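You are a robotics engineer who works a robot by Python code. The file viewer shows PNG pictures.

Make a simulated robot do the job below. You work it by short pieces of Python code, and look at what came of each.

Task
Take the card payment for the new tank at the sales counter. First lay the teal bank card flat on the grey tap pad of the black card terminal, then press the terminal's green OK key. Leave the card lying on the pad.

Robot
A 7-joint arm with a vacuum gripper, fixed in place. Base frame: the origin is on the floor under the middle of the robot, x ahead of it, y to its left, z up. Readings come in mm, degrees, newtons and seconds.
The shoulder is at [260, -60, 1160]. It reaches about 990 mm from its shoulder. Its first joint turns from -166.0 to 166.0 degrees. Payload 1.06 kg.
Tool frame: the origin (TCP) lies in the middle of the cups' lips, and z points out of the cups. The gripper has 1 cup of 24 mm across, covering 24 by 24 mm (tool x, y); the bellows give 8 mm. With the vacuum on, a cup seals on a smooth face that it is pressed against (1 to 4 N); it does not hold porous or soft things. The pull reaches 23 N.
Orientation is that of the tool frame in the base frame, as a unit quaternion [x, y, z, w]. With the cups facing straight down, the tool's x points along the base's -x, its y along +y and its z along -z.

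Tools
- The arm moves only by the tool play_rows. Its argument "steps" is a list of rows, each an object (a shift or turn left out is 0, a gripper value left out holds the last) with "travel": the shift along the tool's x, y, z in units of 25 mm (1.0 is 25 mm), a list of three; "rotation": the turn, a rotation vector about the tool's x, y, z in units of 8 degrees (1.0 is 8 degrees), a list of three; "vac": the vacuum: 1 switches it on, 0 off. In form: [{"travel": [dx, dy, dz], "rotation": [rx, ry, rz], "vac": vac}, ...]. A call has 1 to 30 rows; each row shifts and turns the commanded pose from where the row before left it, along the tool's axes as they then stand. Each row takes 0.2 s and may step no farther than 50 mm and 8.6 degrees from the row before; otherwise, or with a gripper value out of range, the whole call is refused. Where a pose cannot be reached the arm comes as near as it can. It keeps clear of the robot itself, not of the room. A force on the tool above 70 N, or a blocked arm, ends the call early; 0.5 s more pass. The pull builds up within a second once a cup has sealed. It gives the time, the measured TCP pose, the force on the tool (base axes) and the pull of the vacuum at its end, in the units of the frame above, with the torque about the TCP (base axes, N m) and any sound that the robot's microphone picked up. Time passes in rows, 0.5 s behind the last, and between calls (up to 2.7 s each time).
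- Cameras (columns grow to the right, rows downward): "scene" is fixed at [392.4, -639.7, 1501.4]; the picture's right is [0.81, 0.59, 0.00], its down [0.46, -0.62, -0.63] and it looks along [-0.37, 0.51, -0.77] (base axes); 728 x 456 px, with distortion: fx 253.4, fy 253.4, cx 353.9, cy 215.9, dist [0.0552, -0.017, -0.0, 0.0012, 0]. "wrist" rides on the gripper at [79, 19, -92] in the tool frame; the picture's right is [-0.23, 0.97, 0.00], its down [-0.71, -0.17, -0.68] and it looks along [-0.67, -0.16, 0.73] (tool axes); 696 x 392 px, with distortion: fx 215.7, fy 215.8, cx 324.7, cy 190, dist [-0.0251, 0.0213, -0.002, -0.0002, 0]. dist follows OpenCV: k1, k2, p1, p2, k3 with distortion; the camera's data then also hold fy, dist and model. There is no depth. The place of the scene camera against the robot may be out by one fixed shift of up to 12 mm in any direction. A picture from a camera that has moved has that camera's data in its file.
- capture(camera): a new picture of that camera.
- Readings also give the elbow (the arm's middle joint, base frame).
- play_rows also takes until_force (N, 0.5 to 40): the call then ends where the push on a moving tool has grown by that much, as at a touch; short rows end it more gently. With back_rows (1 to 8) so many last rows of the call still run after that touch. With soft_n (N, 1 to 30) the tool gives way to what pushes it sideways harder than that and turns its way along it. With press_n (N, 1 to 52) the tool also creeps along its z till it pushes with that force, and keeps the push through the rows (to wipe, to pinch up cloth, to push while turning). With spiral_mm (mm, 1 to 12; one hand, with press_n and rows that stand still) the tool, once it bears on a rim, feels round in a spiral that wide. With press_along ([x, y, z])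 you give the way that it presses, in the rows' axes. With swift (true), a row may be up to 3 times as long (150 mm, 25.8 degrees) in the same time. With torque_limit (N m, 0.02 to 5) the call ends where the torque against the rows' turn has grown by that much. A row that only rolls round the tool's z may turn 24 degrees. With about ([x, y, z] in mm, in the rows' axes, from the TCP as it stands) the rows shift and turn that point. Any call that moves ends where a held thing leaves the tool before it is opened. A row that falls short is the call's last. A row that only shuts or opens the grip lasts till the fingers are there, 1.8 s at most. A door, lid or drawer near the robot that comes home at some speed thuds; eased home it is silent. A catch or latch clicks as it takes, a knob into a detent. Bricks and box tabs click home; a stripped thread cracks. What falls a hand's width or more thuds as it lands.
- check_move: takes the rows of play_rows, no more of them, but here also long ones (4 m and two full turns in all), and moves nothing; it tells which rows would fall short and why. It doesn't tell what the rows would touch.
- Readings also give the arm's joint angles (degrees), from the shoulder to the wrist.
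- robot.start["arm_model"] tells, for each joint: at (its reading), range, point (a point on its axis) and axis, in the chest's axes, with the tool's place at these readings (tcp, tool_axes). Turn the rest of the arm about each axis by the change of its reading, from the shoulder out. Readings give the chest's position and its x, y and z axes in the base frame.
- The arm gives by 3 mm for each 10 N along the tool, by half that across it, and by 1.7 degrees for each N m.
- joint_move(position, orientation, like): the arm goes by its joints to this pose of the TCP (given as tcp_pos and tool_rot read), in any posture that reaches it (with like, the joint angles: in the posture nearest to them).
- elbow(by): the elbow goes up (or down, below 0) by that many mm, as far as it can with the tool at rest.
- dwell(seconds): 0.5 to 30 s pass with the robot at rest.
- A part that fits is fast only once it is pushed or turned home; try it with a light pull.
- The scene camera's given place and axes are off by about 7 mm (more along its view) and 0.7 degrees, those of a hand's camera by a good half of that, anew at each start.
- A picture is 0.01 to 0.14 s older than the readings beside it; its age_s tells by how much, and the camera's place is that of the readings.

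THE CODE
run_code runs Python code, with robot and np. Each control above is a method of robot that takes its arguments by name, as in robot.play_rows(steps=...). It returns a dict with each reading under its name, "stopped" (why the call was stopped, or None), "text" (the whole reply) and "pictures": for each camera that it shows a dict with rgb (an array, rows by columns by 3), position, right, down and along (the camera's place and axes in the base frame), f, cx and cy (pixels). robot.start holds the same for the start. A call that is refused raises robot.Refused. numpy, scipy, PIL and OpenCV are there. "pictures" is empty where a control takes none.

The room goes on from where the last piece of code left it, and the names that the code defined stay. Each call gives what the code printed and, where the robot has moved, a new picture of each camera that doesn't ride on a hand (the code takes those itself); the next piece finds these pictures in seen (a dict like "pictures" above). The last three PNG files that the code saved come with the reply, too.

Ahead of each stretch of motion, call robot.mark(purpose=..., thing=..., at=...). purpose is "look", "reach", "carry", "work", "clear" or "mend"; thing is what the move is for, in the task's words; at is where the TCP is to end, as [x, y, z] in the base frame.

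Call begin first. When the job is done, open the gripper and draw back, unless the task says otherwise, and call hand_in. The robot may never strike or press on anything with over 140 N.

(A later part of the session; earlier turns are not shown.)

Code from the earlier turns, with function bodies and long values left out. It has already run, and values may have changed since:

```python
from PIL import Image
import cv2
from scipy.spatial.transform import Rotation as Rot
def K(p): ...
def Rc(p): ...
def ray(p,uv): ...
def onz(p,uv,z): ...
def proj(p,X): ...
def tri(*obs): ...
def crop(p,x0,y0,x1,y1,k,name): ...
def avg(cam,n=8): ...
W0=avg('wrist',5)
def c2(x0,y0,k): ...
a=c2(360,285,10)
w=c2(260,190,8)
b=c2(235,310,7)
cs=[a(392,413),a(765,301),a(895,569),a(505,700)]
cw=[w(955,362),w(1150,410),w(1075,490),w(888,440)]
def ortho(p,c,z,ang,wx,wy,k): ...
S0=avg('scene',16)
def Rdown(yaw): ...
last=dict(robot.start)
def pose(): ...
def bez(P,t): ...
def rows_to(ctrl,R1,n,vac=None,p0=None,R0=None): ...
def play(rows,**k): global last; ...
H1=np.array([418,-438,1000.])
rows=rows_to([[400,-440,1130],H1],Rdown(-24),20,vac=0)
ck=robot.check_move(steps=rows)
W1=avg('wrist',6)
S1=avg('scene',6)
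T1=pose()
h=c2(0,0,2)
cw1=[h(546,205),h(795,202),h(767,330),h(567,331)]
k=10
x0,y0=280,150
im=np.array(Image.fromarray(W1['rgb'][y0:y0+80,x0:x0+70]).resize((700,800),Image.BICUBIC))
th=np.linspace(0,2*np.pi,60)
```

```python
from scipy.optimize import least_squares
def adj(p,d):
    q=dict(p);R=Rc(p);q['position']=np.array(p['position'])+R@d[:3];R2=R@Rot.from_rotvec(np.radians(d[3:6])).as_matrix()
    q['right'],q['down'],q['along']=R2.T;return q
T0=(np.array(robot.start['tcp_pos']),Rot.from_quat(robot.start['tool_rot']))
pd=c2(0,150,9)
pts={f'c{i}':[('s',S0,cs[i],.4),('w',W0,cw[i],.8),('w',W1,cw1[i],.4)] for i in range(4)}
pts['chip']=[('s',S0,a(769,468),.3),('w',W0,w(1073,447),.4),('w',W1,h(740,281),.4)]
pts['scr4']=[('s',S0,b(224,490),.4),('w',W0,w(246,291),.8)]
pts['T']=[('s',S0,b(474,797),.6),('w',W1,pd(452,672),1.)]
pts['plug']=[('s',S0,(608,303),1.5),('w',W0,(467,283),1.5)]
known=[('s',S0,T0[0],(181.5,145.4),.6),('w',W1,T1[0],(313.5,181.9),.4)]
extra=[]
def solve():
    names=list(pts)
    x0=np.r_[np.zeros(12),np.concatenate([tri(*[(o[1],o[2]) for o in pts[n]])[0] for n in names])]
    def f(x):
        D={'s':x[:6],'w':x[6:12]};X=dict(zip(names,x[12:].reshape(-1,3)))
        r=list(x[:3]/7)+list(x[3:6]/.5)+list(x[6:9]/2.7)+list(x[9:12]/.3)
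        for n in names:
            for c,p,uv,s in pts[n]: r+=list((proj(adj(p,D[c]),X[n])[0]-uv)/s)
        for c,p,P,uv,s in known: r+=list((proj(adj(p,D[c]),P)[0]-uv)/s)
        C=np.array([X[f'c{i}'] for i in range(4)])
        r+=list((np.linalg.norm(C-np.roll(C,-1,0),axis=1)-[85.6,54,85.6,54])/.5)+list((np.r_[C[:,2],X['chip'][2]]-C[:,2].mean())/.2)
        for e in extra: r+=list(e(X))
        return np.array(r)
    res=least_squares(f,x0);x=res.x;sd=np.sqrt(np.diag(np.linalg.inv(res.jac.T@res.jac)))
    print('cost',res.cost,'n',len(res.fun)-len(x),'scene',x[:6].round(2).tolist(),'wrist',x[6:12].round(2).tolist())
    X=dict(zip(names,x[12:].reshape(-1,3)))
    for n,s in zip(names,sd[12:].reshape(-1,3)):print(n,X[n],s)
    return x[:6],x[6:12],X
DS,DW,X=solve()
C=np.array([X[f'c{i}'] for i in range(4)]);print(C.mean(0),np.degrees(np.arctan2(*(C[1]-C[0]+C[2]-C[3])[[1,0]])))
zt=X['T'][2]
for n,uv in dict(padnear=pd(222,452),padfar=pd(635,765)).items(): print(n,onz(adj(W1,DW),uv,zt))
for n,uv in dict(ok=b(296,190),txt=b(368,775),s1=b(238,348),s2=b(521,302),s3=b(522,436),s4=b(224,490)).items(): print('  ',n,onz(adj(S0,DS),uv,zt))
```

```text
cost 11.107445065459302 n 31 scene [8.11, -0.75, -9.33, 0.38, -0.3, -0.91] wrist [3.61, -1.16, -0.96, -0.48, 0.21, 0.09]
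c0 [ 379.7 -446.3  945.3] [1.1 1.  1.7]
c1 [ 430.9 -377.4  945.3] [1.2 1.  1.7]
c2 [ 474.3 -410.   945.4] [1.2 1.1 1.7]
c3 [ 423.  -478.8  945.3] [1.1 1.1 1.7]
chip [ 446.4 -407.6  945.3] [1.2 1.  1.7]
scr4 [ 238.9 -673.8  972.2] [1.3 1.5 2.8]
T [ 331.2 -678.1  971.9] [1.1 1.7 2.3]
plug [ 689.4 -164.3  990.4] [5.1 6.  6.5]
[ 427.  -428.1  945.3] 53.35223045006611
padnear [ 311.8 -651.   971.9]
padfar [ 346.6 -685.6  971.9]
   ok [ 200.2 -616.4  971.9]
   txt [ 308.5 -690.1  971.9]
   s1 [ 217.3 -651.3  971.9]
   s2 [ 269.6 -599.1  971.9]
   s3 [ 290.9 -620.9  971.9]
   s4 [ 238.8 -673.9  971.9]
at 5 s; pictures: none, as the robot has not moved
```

```python
def rows_via(pts,R1,vac=None,nrot=None):
    p,R0=pose();R=R0;rv=(R0.inv()*R1).as_rotvec();nrot=nrot or len(pts);rows=[]
    for i,q in enumerate(pts):
        q=np.array(q,float);Rn=R0*Rot.from_rotvec(rv*min(1,(i+1)/nrot))
        r={'travel':(R.inv().apply(q-p)/25).tolist(),'rotation':(np.degrees((R.inv()*Rn).as_rotvec())/8).tolist()}
        if vac is not None:r['vac']=vac[i] if isinstance(vac,list) else vac
        rows.append(r);p,R=q,Rn
    return rows
def descend(xy,zs,nlat):
    p,_=pose();out=[]
    for i,z in enumerate(zs):
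        t=min(1,(i+1)/nlat);s=t*t*(3-2*t);out.append([*(p[:2]+(np.array(xy)-p[:2])*s),z])
    return out
zs=list(np.linspace(1000.4,951,11)[1:])+[948.5,946.5,945,943.5,942,940.5,939]
rows=rows_via(descend((427,-428.1),zs,8),Rdown(-24),vac=[0]*8+[1]*(len(zs)-8),nrot=8)
robot.mark(purpose='reach',thing='teal bank card',at=[427,-428,944])
play(rows,until_force=2.5)
W2=avg('wrist',3);T2=pose()
Image.fromarray(W2['rgb']).resize((1392,784),Image.LANCZOS).save('w2.png')
```

```text
time: 8.7
tcp_pos: [426.7, -426.0, 944.2]
tool_rot: [0.21, 0.978, 0.001, 0.002]
contact_force: [-0.9, 0.0, 1.5]
moment: [-0.02, 0.02, 0.04]
pull: 14.6
joint angles: [60.5, 32.4, 5.2, 133.1, -9.9, 14.7, -22.3]
elbow: [389.2, -279.3, 1486.0]
joints allow a turn about the tool's z of: [270.0, -210.0]
chest position: [260.7, -0.7, 1158.6]
chest axes: [[1.0, 0.0, -0.0008], [0.0, 1.0, 0.0007], [0.0008, -0.0007, 1.0]]
stopped in row 16: the force on the tool changed by as much as was asked; the commanded pose now lies on the row's line, as far along as the tool got
stopped: stopped in row 16: the force on the tool changed by as much as was asked; the commanded pose now lies on the row's line, as far along as the tool got
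at 9 s; pictures: scene, w2.png
```

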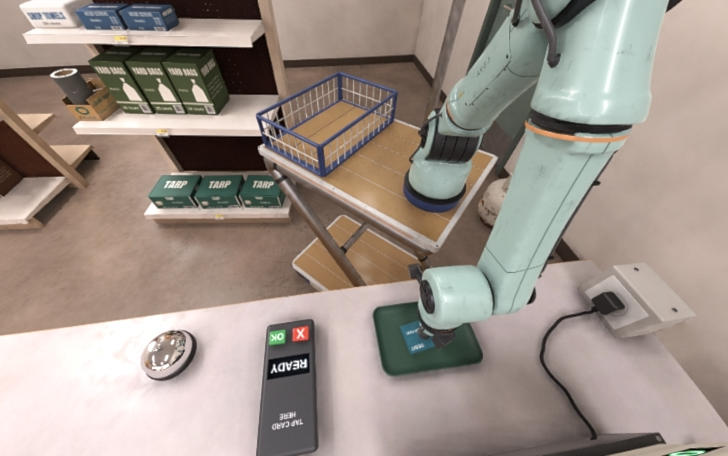

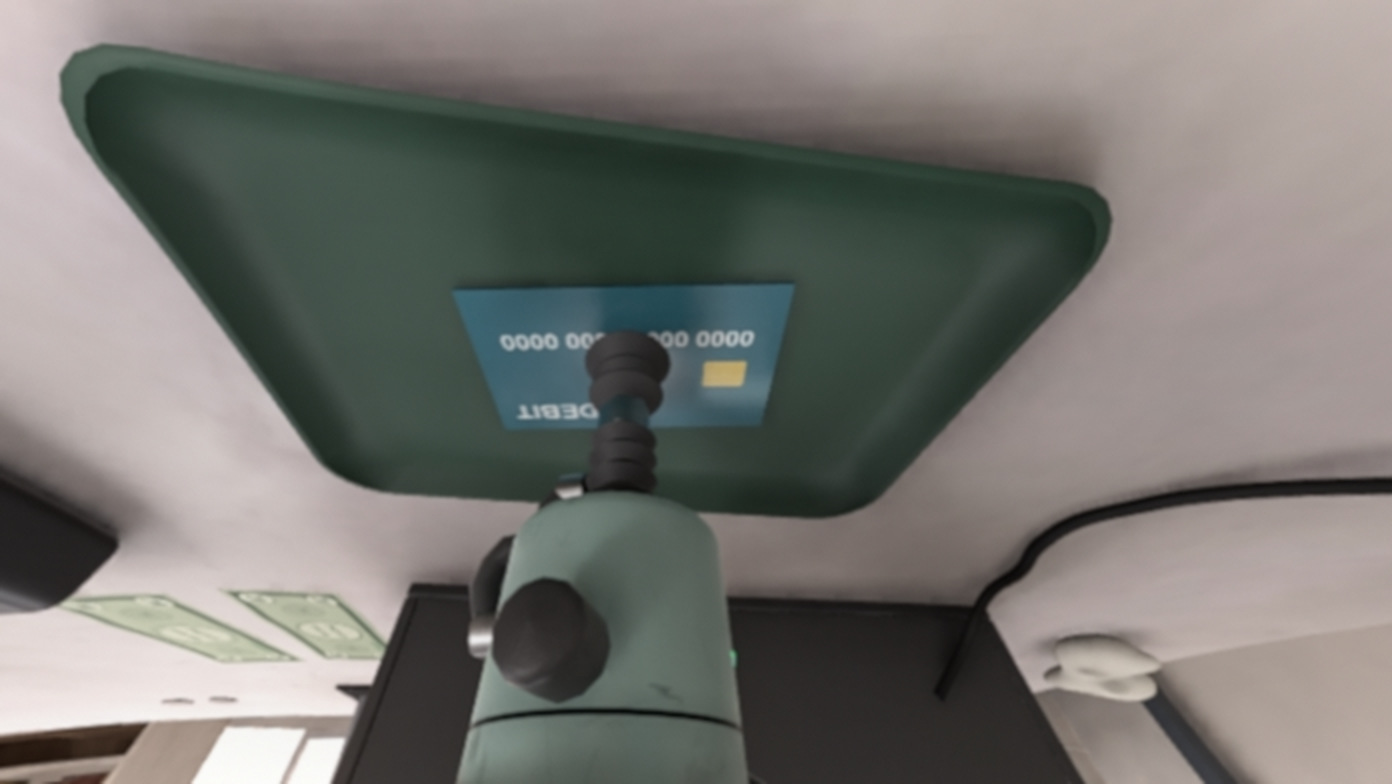

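```python
cw2=[h(453,290),h(795,283),h(761,425),h(506,429)]
Q=np.array([onz(adj(W2,DW),u,945) for u in cw2]);print(Q.mean(0),np.linalg.norm(Q-np.roll(Q,-1,0),axis=1), np.degrees(np.arctan2(*(Q[1]-Q[0]+Q[2]-Q[3])[[1,0]])))
rows=rows_to([[426.7,-426,1070],[308,-689,1075],[308,-689,1012]],Rdown(-32.3),16,vac=1)
ck=robot.check_move(steps=rows);print(ck['text'])
if 'every row' in ck['text']:
    robot.mark(purpose='carry',thing='teal bank card to the grey tap pad',at=[308,-689,972])
    play(rows)
    W3=avg('wrist',6);S3=avg('scene',4);T3=pose()
    Image.fromarray(W3['rgb']).resize((1392,784),Image.LANCZOS).save('w3.png')
```

```text
[ 426.5 -429.6  945. ] [84.7 53.8 85.1 53.6] 53.175705254155766
every row is in reach
time: 12.4
tcp_pos: [306.9, -690.3, 1012.2]
tool_rot: [0.277, 0.961, 0.0, 0.002]
contact_force: [-0.2, 0.5, 0.0]
moment: [0.0, 0.0, 0.01]
pull: 14.0
joint angles: [86.0, 45.0, 9.6, 87.1, -8.8, 48.3, -41.2]
elbow: [288.8, -379.1, 1424.2]
joints allow a turn about the tool's z of: [250.0, -170.0]
chest position: [260.6, -1.0, 1158.6]
chest axes: [[1.0, -0.0001, -0.0007], [0.0001, 1.0, 0.001], [0.0007, -0.001, 1.0]]
stopped: None
at 12 s; pictures: scene, w3.png
```

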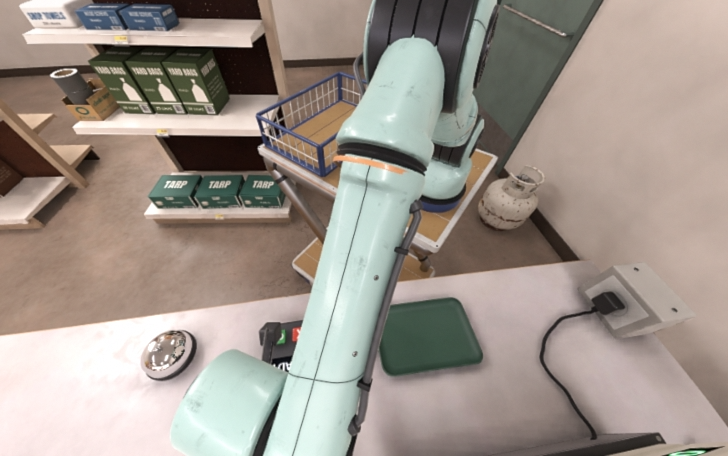

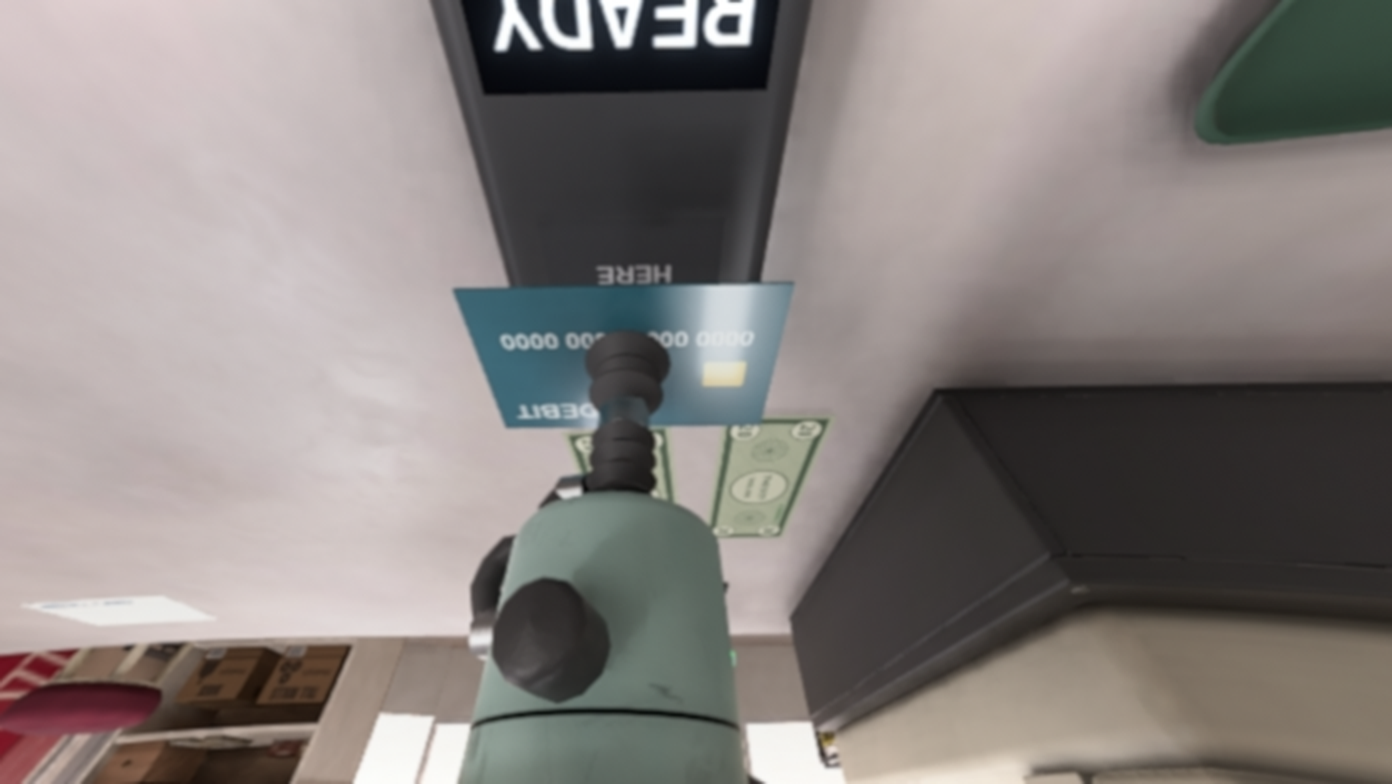

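```python
for i in range(4): pts[f'c{i}'].append(('w',W2,cw2[i],.6))
pts['scr4'].append(('w',W3,h(484,95),.5))
pts['scr3']=[('s',S0,b(522,436),.4),('w',W3,h(767,89),.5)]
pts['here']=[('s',S0,b(369,740),.4),('w',W3,h(634,274),.5)]
DS,DW,X=solve()
zt=np.mean([X[n][2] for n in('scr3','scr4','here')]);print(zt)
for n,uv in dict(padnear=pd(222,452),padfar=pd(635,765)).items(): print(n,onz(adj(W1,DW),uv,zt))
for n,uv in dict(txt=b(368,775),s1=b(238,348),s2=b(521,302),s3=b(522,436),s4=b(224,490)).items(): print('  ',n,onz(adj(S0,DS),uv,zt))
cw3=[h(453,289),h(795,282),h(761,424),h(506,428)]
Q=np.array([onz(adj(W3,DW),u,T3[0][2]) for u in cw3]);print(Q.mean(0)-T3[0],np.linalg.norm(Q-np.roll(Q,-1,0),axis=1), np.degrees(np.arctan2(*(Q[1]-Q[0]+Q[2]-Q[3])[[1,0]])))
i1,bk=ortho(adj(S0,DS),(290,-672),zt,225,120,160,4);i2,_=ortho(adj(W3,DW),(290,-672),zt,225,120,160,4);i3,_=ortho(adj(W1,DW),(290,-672),zt,225,120,160,4)
Image.fromarray(np.hstack([i1,np.clip((i2-30.)*4,0,255).astype(np.uint8),np.clip((i3-30.)*2,0,255).astype(np.uint8)])).save('o.png')
```

```text
cost 28.764251136965203 n 43 scene [8.85, -2.2, -9.3, 0.12, -0.45, -0.82] wrist [4.52, -1.79, -0.25, -0.72, -0.19, -0.56]
c0 [ 380.  -448.   944.4] [0.9 0.9 1.4]
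c1 [ 430.4 -379.   944.3] [1.  0.9 1.4]
c2 [ 474.  -411.2  944.4] [1.  0.9 1.4]
c3 [ 423.4 -480.4  944.4] [0.9 1.  1.4]
chip [ 446.4 -408.7  944.3] [1.  0.9 1.4]
scr4 [ 238.7 -675.3  973.4] [0.9 1.1 2.1]
T [ 331.9 -679.5  974.6] [1.1 1.4 1.8]
plug [ 690.8 -163.4  985.8] [4.8 6.  6.4]
scr3 [ 290.4 -622.9  970.6] [0.9 1.  2.2]
here [ 303.4 -687.6  969.5] [0.9 1.2 1.9]
971.1414316751698
padnear [ 311.5 -659.9  971.1]
padfar [ 347.4 -696.2  971.1]
   txt [ 308.2 -691.8  971.1]
   s1 [ 216.7 -653.   971.1]
   s2 [ 269.3 -600.6  971.1]
   s3 [ 290.7 -622.4  971.1]
   s4 [ 238.3 -675.7  971.1]
[-0.3 -1.2  0. ] [84.3 53.4 85.1 54. ] 46.40729781345808
at 12 s; pictures: o.png
```

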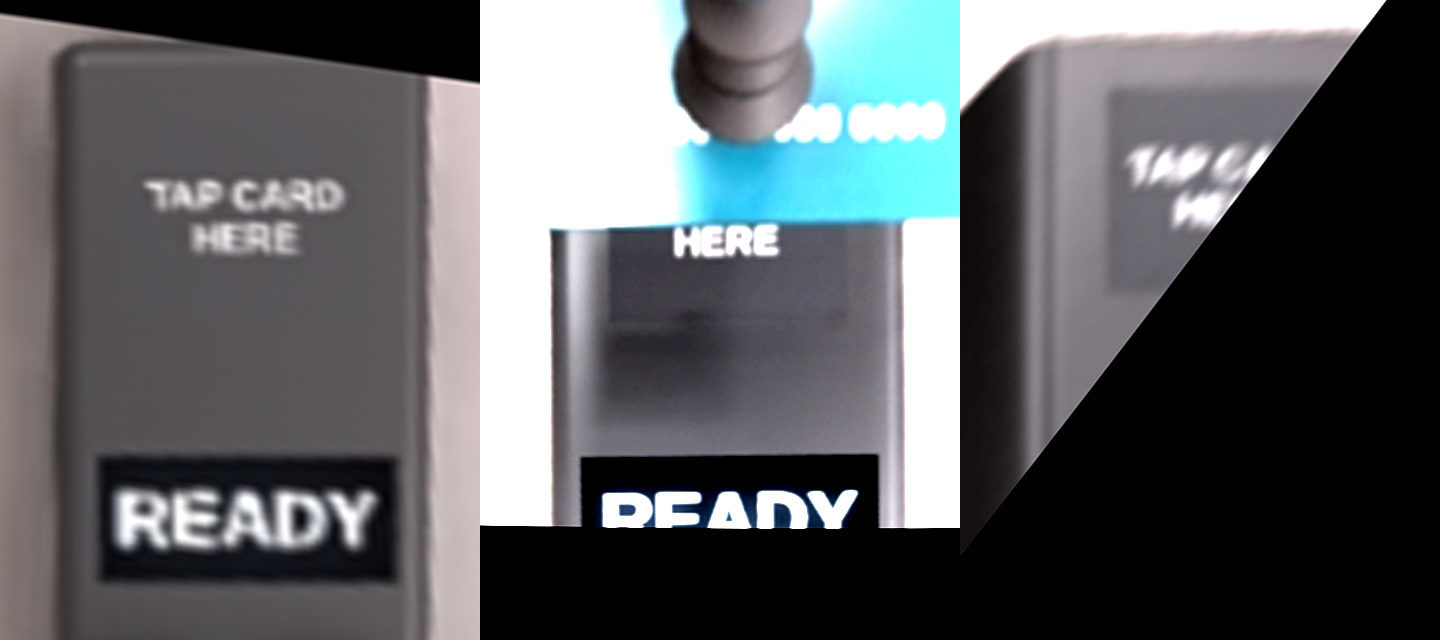

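```python
zs=list(np.linspace(1012.2,978,8)[1:])+[975.5,973.5,972,970.5,969,967.5,966,964.5,963]
rows=rows_via(descend((308.4,-690.8),zs,6),Rdown(-33),vac=1,nrot=6)
robot.mark(purpose='carry',thing='teal bank card to the grey tap pad',at=[308.4,-690.8,972])
play(rows,until_force=2.5)
W4=avg('wrist',4);T4=pose()
Image.fromarray(W4['rgb']).resize((1392,784),Image.LANCZOS).save('w4.png')
```

```text
time: 15.3
tcp_pos: [309.6, -690.5, 972.1]
tool_rot: [0.285, 0.958, -0.004, -0.001]
contact_force: [0.9, -0.1, 0.6]
moment: [0.01, -0.02, -0.01]
pull: 15.1
joint angles: [84.8, 48.5, 8.2, 87.6, -9.2, 44.4, -39.6]
elbow: [294.3, -395.7, 1406.0]
joints allow a turn about the tool's z of: [250.0, -170.0]
chest position: [260.6, -1.0, 1158.6]
chest axes: [[1.0, 0.0, -0.0007], [0.0, 1.0, 0.001], [0.0007, -0.001, 1.0]]
stopped in row 12: the force on the tool changed by as much as was asked; the commanded pose now lies on the row's line, as far along as the tool got
stopped: stopped in row 12: the force on the tool changed by as much as was asked; the commanded pose now lies on the row's line, as far along as the tool got
at 15 s; pictures: scene, w4.png
```

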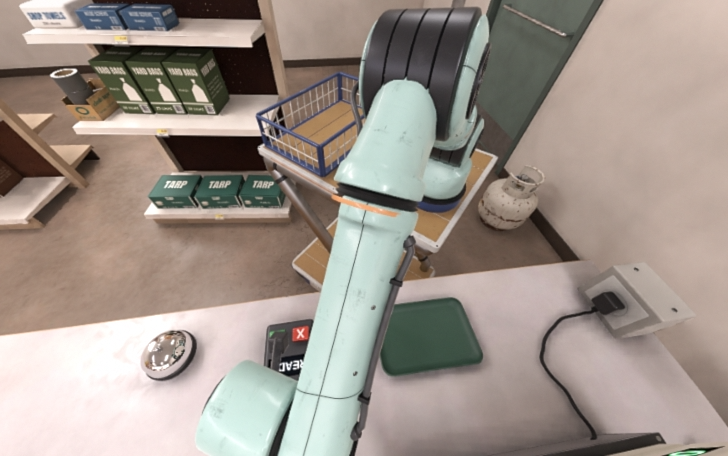

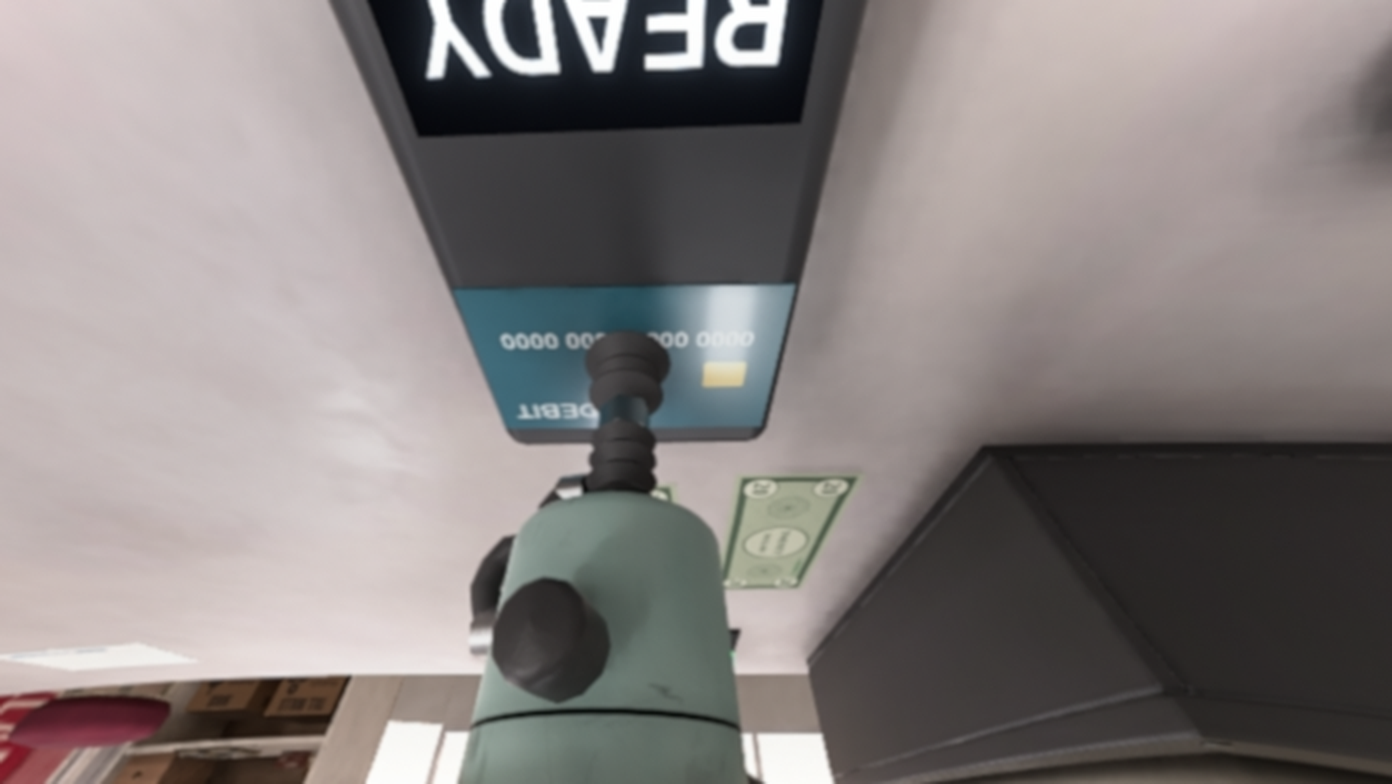

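```python
okp=onz(adj(S0,DS),b(296,189),978);print(okp)
robot.mark(purpose='clear',thing='teal bank card',at=[309.6,-690.5,972])
play([{'vac':0}]*2)
if last['pull']<1.5:
    rows=rows_to([[309.6,-690.5,1040],[okp[0],okp[1],1045],[okp[0],okp[1],1005]],Rdown(-33),10,vac=0)
    robot.mark(purpose='reach',thing='green OK key',at=[float(okp[0]),float(okp[1]),1005])
    play(rows)
    W5=avg('wrist',6);S5=avg('scene',4);T5=pose()
    Image.fromarray(W5['rgb']).resize((1392,784),Image.LANCZOS).save('w5.png')
    crop(W5,270,100,450,220,7,'w5c.png')
```

```text
[ 202.1 -618.1  978. ]
time: 16.1
tcp_pos: [309.7, -690.8, 971.9]
tool_rot: [0.285, 0.959, -0.002, -0.001]
contact_force: [-0.8, -0.6, 0.2]
mean force: [0.02, 0.17, 0.45]
moment: [-0.01, 0.0, 0.02]
pull: 0.1
joint angles: [84.8, 48.4, 8.2, 87.6, -9.2, 44.4, -39.6]
elbow: [294.3, -395.7, 1406.0]
joints allow a turn about the tool's z of: [250.0, -170.0]
chest position: [260.7, -1.6, 1158.6]
chest axes: [[1.0, 0.0, -0.0008], [0.0, 1.0, 0.0014], [0.0008, -0.0014, 1.0]]
stopped: None
time: 18.5
tcp_pos: [201.7, -618.4, 1007.0]
tool_rot: [0.284, 0.959, 0.001, 0.001]
contact_force: [-0.3, -0.2, -0.1]
moment: [-0.01, 0.01, -0.03]
pull: 0.1
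joint angles: [94.3, 38.0, 6.9, 102.5, -6.4, 39.9, -50.8]
elbow: [243.0, -346.2, 1464.7]
joints allow a turn about the tool's z of: [270.0, -170.0]
chest position: [260.6, -1.4, 1158.6]
chest axes: [[1.0, 0.0, -0.0007], [0.0, 1.0, 0.0013], [0.0007, -0.0013, 1.0]]
stopped: None
at 18 s; pictures: scene, w5.png, w5c.png
```

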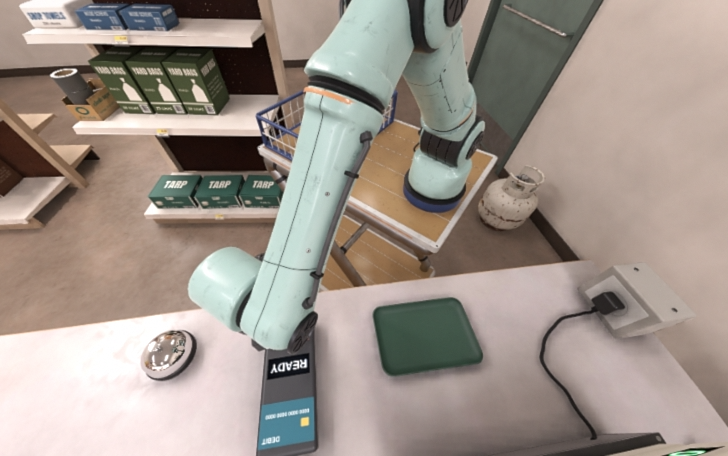

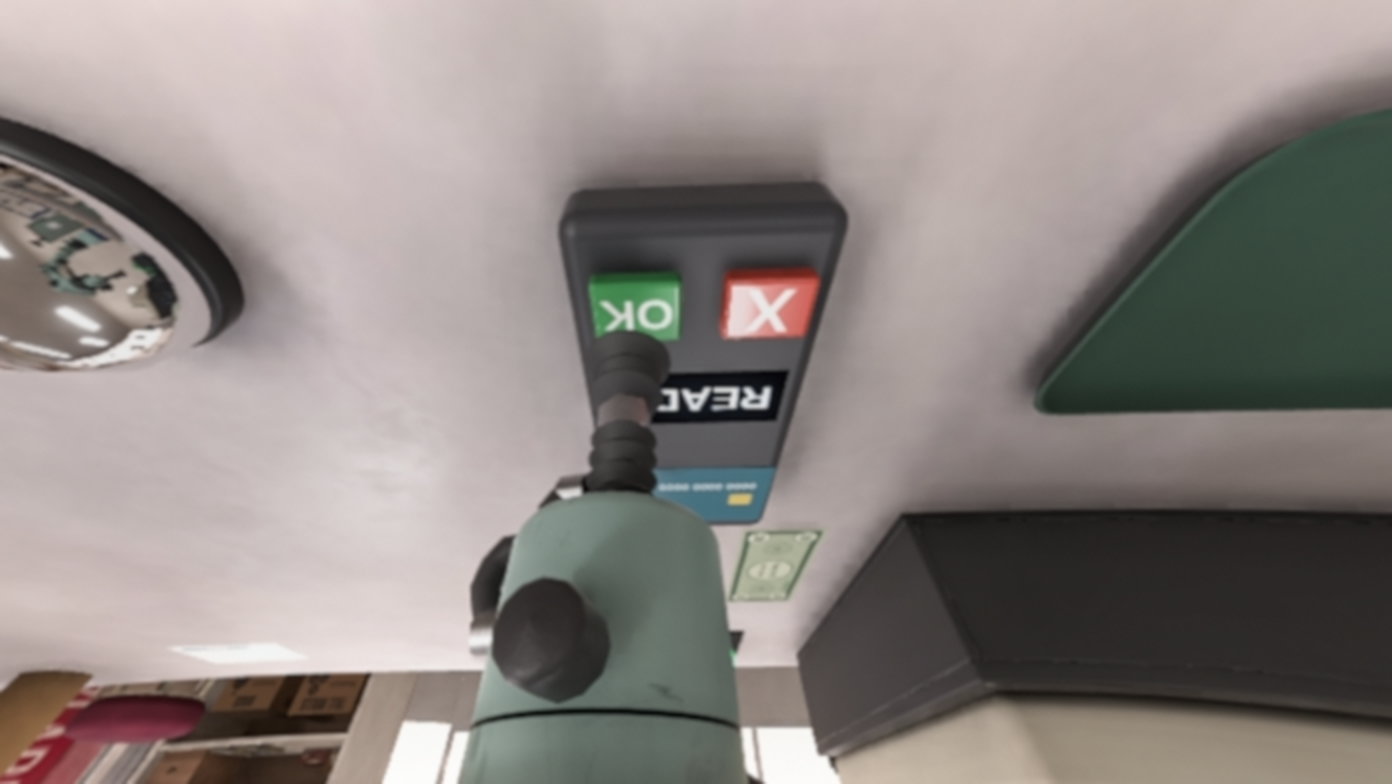

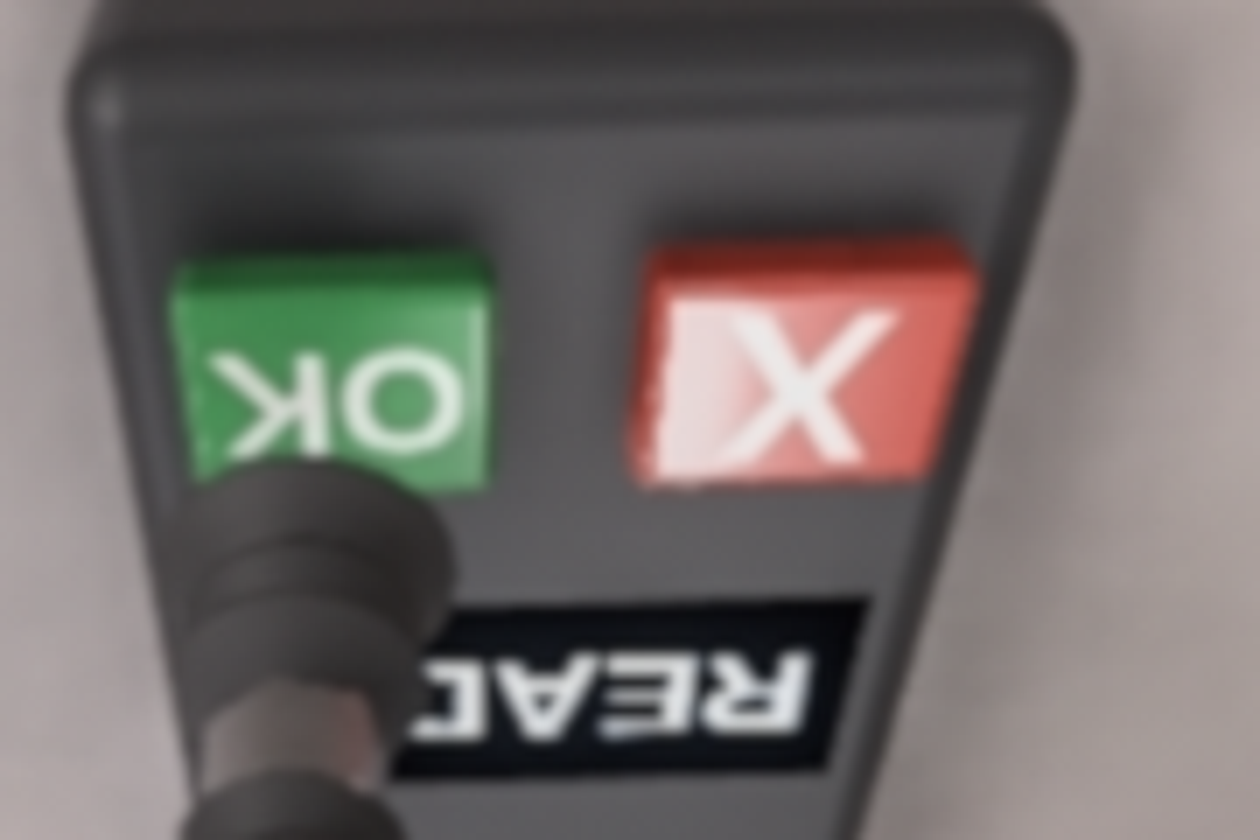

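```python
g=c2(270,100,7)
pts['ok']=[('s',S0,b(296,189),.4),('w',W5,g(336,400),.4)]
pts['x']=[('s',S0,b(459,164),.4),('w',W5,g(801,390),.4)]
pts['scr3']+=[('w',W4,h(801,122),.5),('w',W5,g(826,769),.5)]
pts['scr4']+=[('w',W4,h(418,136),.5)]
pts['scr2']=[('s',S0,b(521,302),.4),('w',W5,g(871,597),.5)]
DS,DW,X=solve()
```

```text
cost 32.78453379091905 n 52 scene [9.27, -1.66, -9.53, 0.15, -0.48, -0.81] wrist [4.38, -1.59, 0.19, -0.64, -0.14, -0.35]
c0 [ 380.2 -447.9  944.1] [0.9 0.9 1.4]
c1 [ 430.9 -379.1  944. ] [1.  0.8 1.4]
c2 [ 474.4 -411.4  944.1] [1.  0.9 1.4]
c3 [ 423.5 -480.4  944.1] [0.9 0.9 1.4]
chip [ 446.8 -408.8  944. ] [1.  0.9 1.4]
scr4 [ 238.9 -675.7  971.4] [0.8 1.1 1.7]
T [ 331.8 -679.8  973.3] [1.  1.3 1.7]
plug [ 690.5 -164.7  986.7] [4.7 5.9 6.4]
scr3 [ 290.9 -622.7  971.3] [0.8 0.9 1.5]
here [ 303.7 -687.8  969. ] [0.9 1.1 1.9]
ok [ 203.2 -618.4  980.2] [0.8 1.  1.4]
x [ 234.3 -587.3  980. ] [0.9 1.  1.4]
scr2 [ 269.6 -600.9  971.7] [0.9 1.  1.5]
at 18 s; pictures: none, as the robot has not moved
```

```python
zs=list(np.linspace(1007,983,6)[1:])+list(np.arange(980.5,963,-1.75))
rows=rows_via(descend((203.0,-618.4),zs,4),Rdown(-33),vac=0,nrot=4)
rows+=[{'travel':[0,0,-d/25],'vac':0} for d in (8,14,14,8)]
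robot.mark(purpose='work',thing='green OK key',at=[203,-618.4,976])
play(rows,until_force=10,back_rows=4)
W6=avg('wrist',4)
Image.fromarray(W6['rgb']).resize((1392,784),Image.LANCZOS).save('w6.png')
```

```text
time: 23.1
tcp_pos: [203.7, -619.0, 1013.0]
tool_rot: [0.286, 0.958, -0.003, -0.002]
contact_force: [0.0, -0.9, 0.6]
moment: [0.01, 0.02, 0.04]
pull: 0.0
joint angles: [93.5, 37.3, 6.3, 102.5, -6.3, 40.4, -50.6]
elbow: [246.7, -343.8, 1467.1]
joints allow a turn about the tool's z of: [270.0, -170.0]
a touch in row 15; it went on from row 16
chest position: [260.6, -1.4, 1158.6]
chest axes: [[1.0, 0.0, -0.0007], [0.0, 1.0, 0.0013], [0.0007, -0.0013, 1.0]]
heard: click
stopped: None
at 23 s; pictures: scene, w6.png
```

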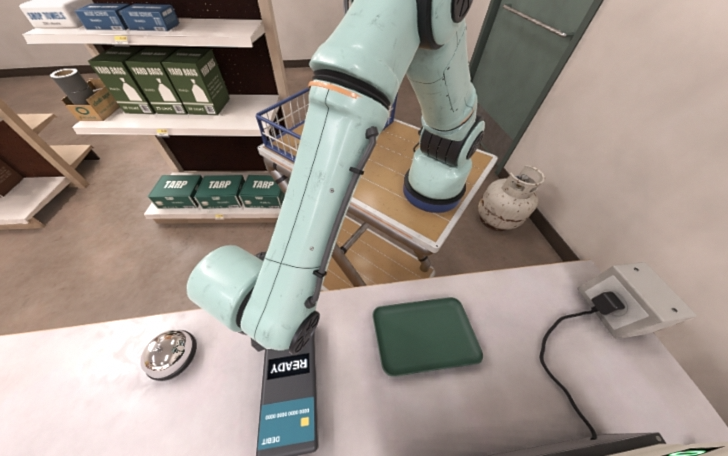

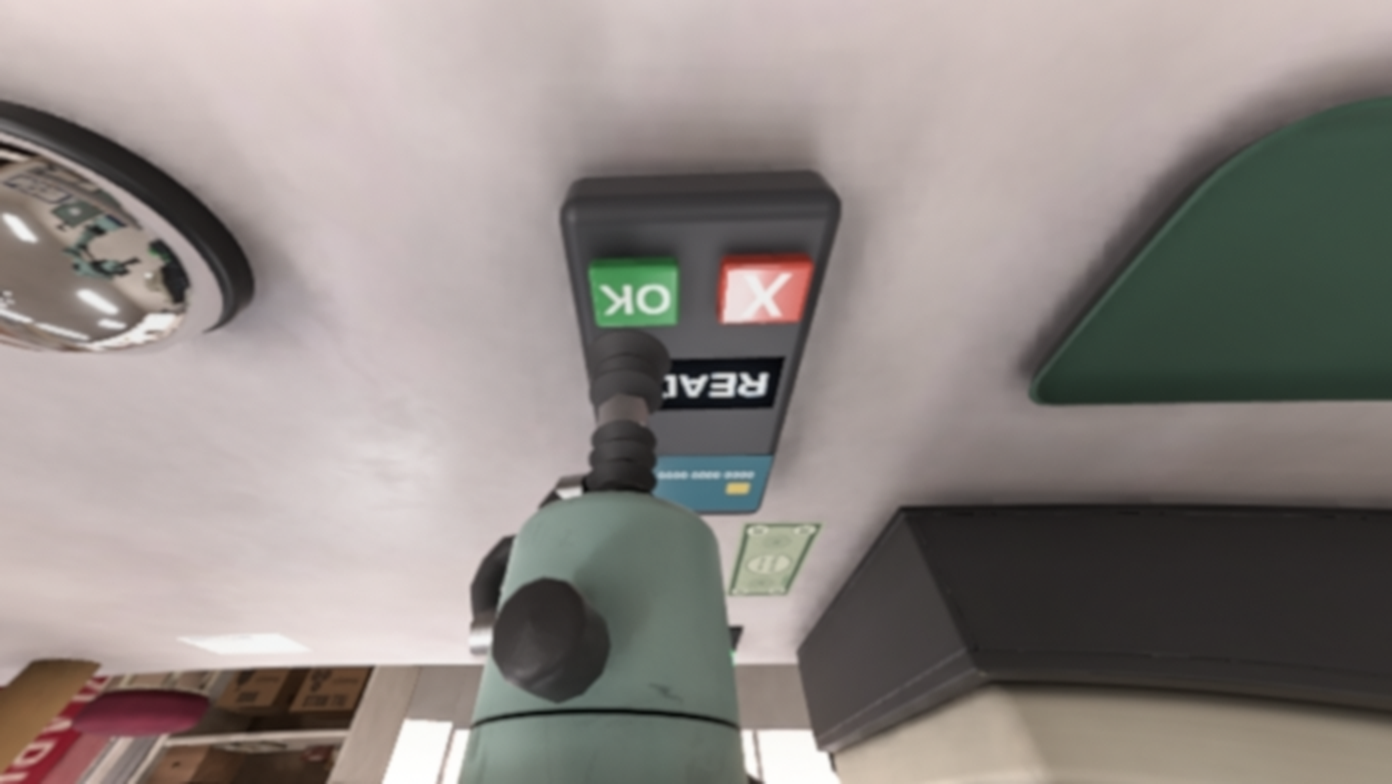

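```python
E=[150,-560,1140]
rows=rows_to([[203,-619,1090],E],Rdown(-33),7,vac=0)
robot.mark(purpose='clear',thing='card terminal',at=E)
play(rows)
W7=avg('wrist',4);S7=avg('scene',6)
Image.fromarray(W7['rgb']).resize((1392,784),Image.LANCZOS).save('w7.png')
ims=[ortho(adj(p,d),(266,-650),971.5,225,120,230,4)[0] for p,d in((S0,DS),(S7,DS),(W7,DW))]
Image.fromarray(np.hstack(ims)).save('o.png')
```

```text
time: 24.9
tcp_pos: [149.3, -558.8, 1139.7]
tool_rot: [0.284, 0.959, 0.003, 0.0]
contact_force: [0.1, 1.0, 1.0]
moment: [0.02, 0.0, -0.03]
pull: 0.0
joint angles: [99.9, 21.6, 6.1, 105.8, -2.7, 52.9, -59.5]
elbow: [233.2, -248.2, 1532.0]
joints allow a turn about the tool's z of: [280.0, -170.0]
chest position: [260.6, -1.2, 1158.6]
chest axes: [[1.0, 0.0, -0.0007], [0.0, 1.0, 0.0011], [0.0007, -0.0011, 1.0]]
stopped: None
at 25 s; pictures: scene, w7.png, o.png
```

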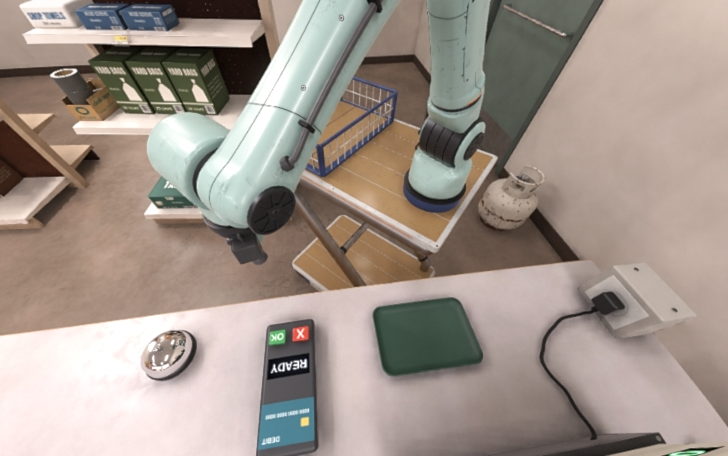

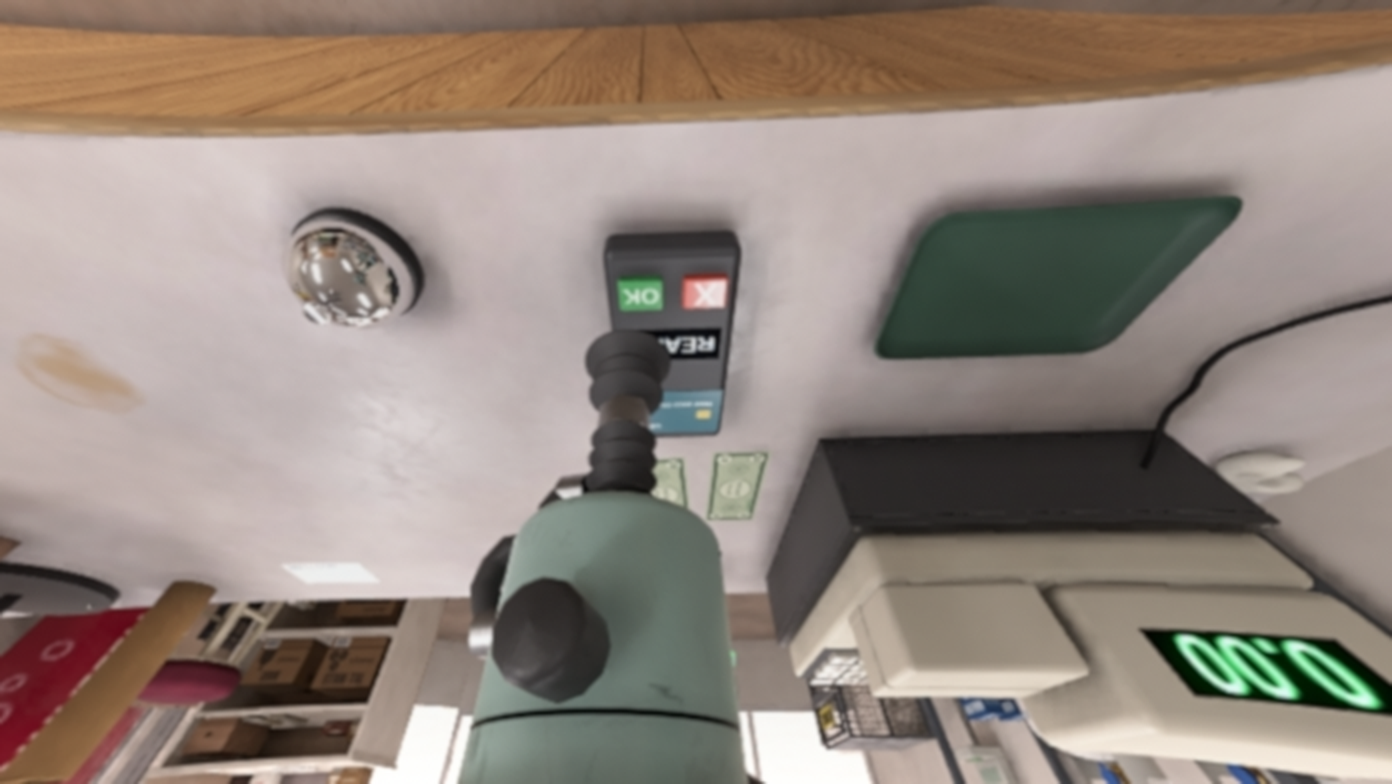

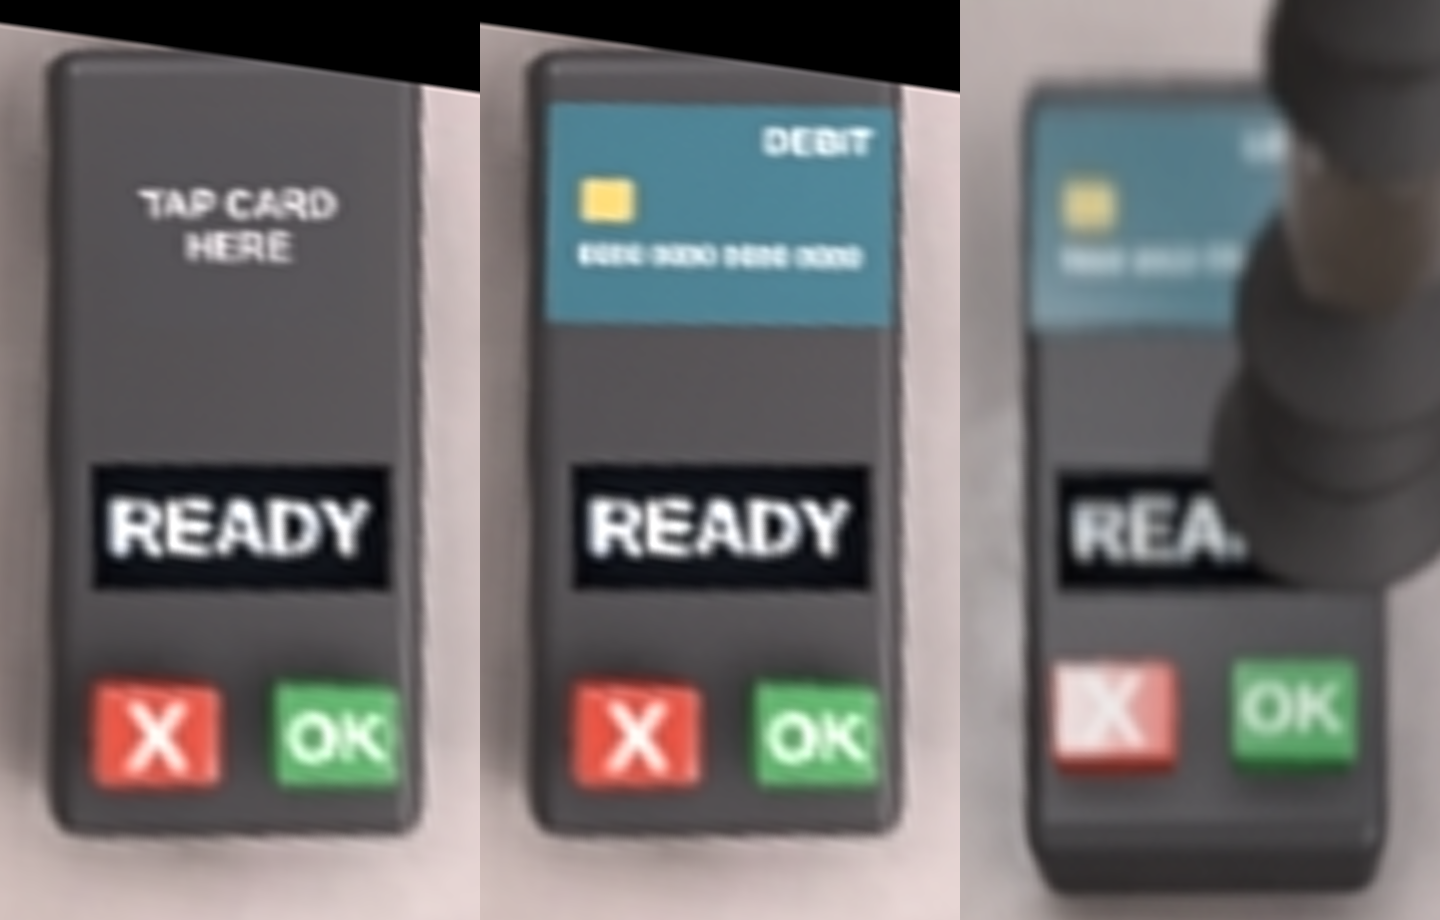

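Request:
hand_in()

```text
Handed in.
```

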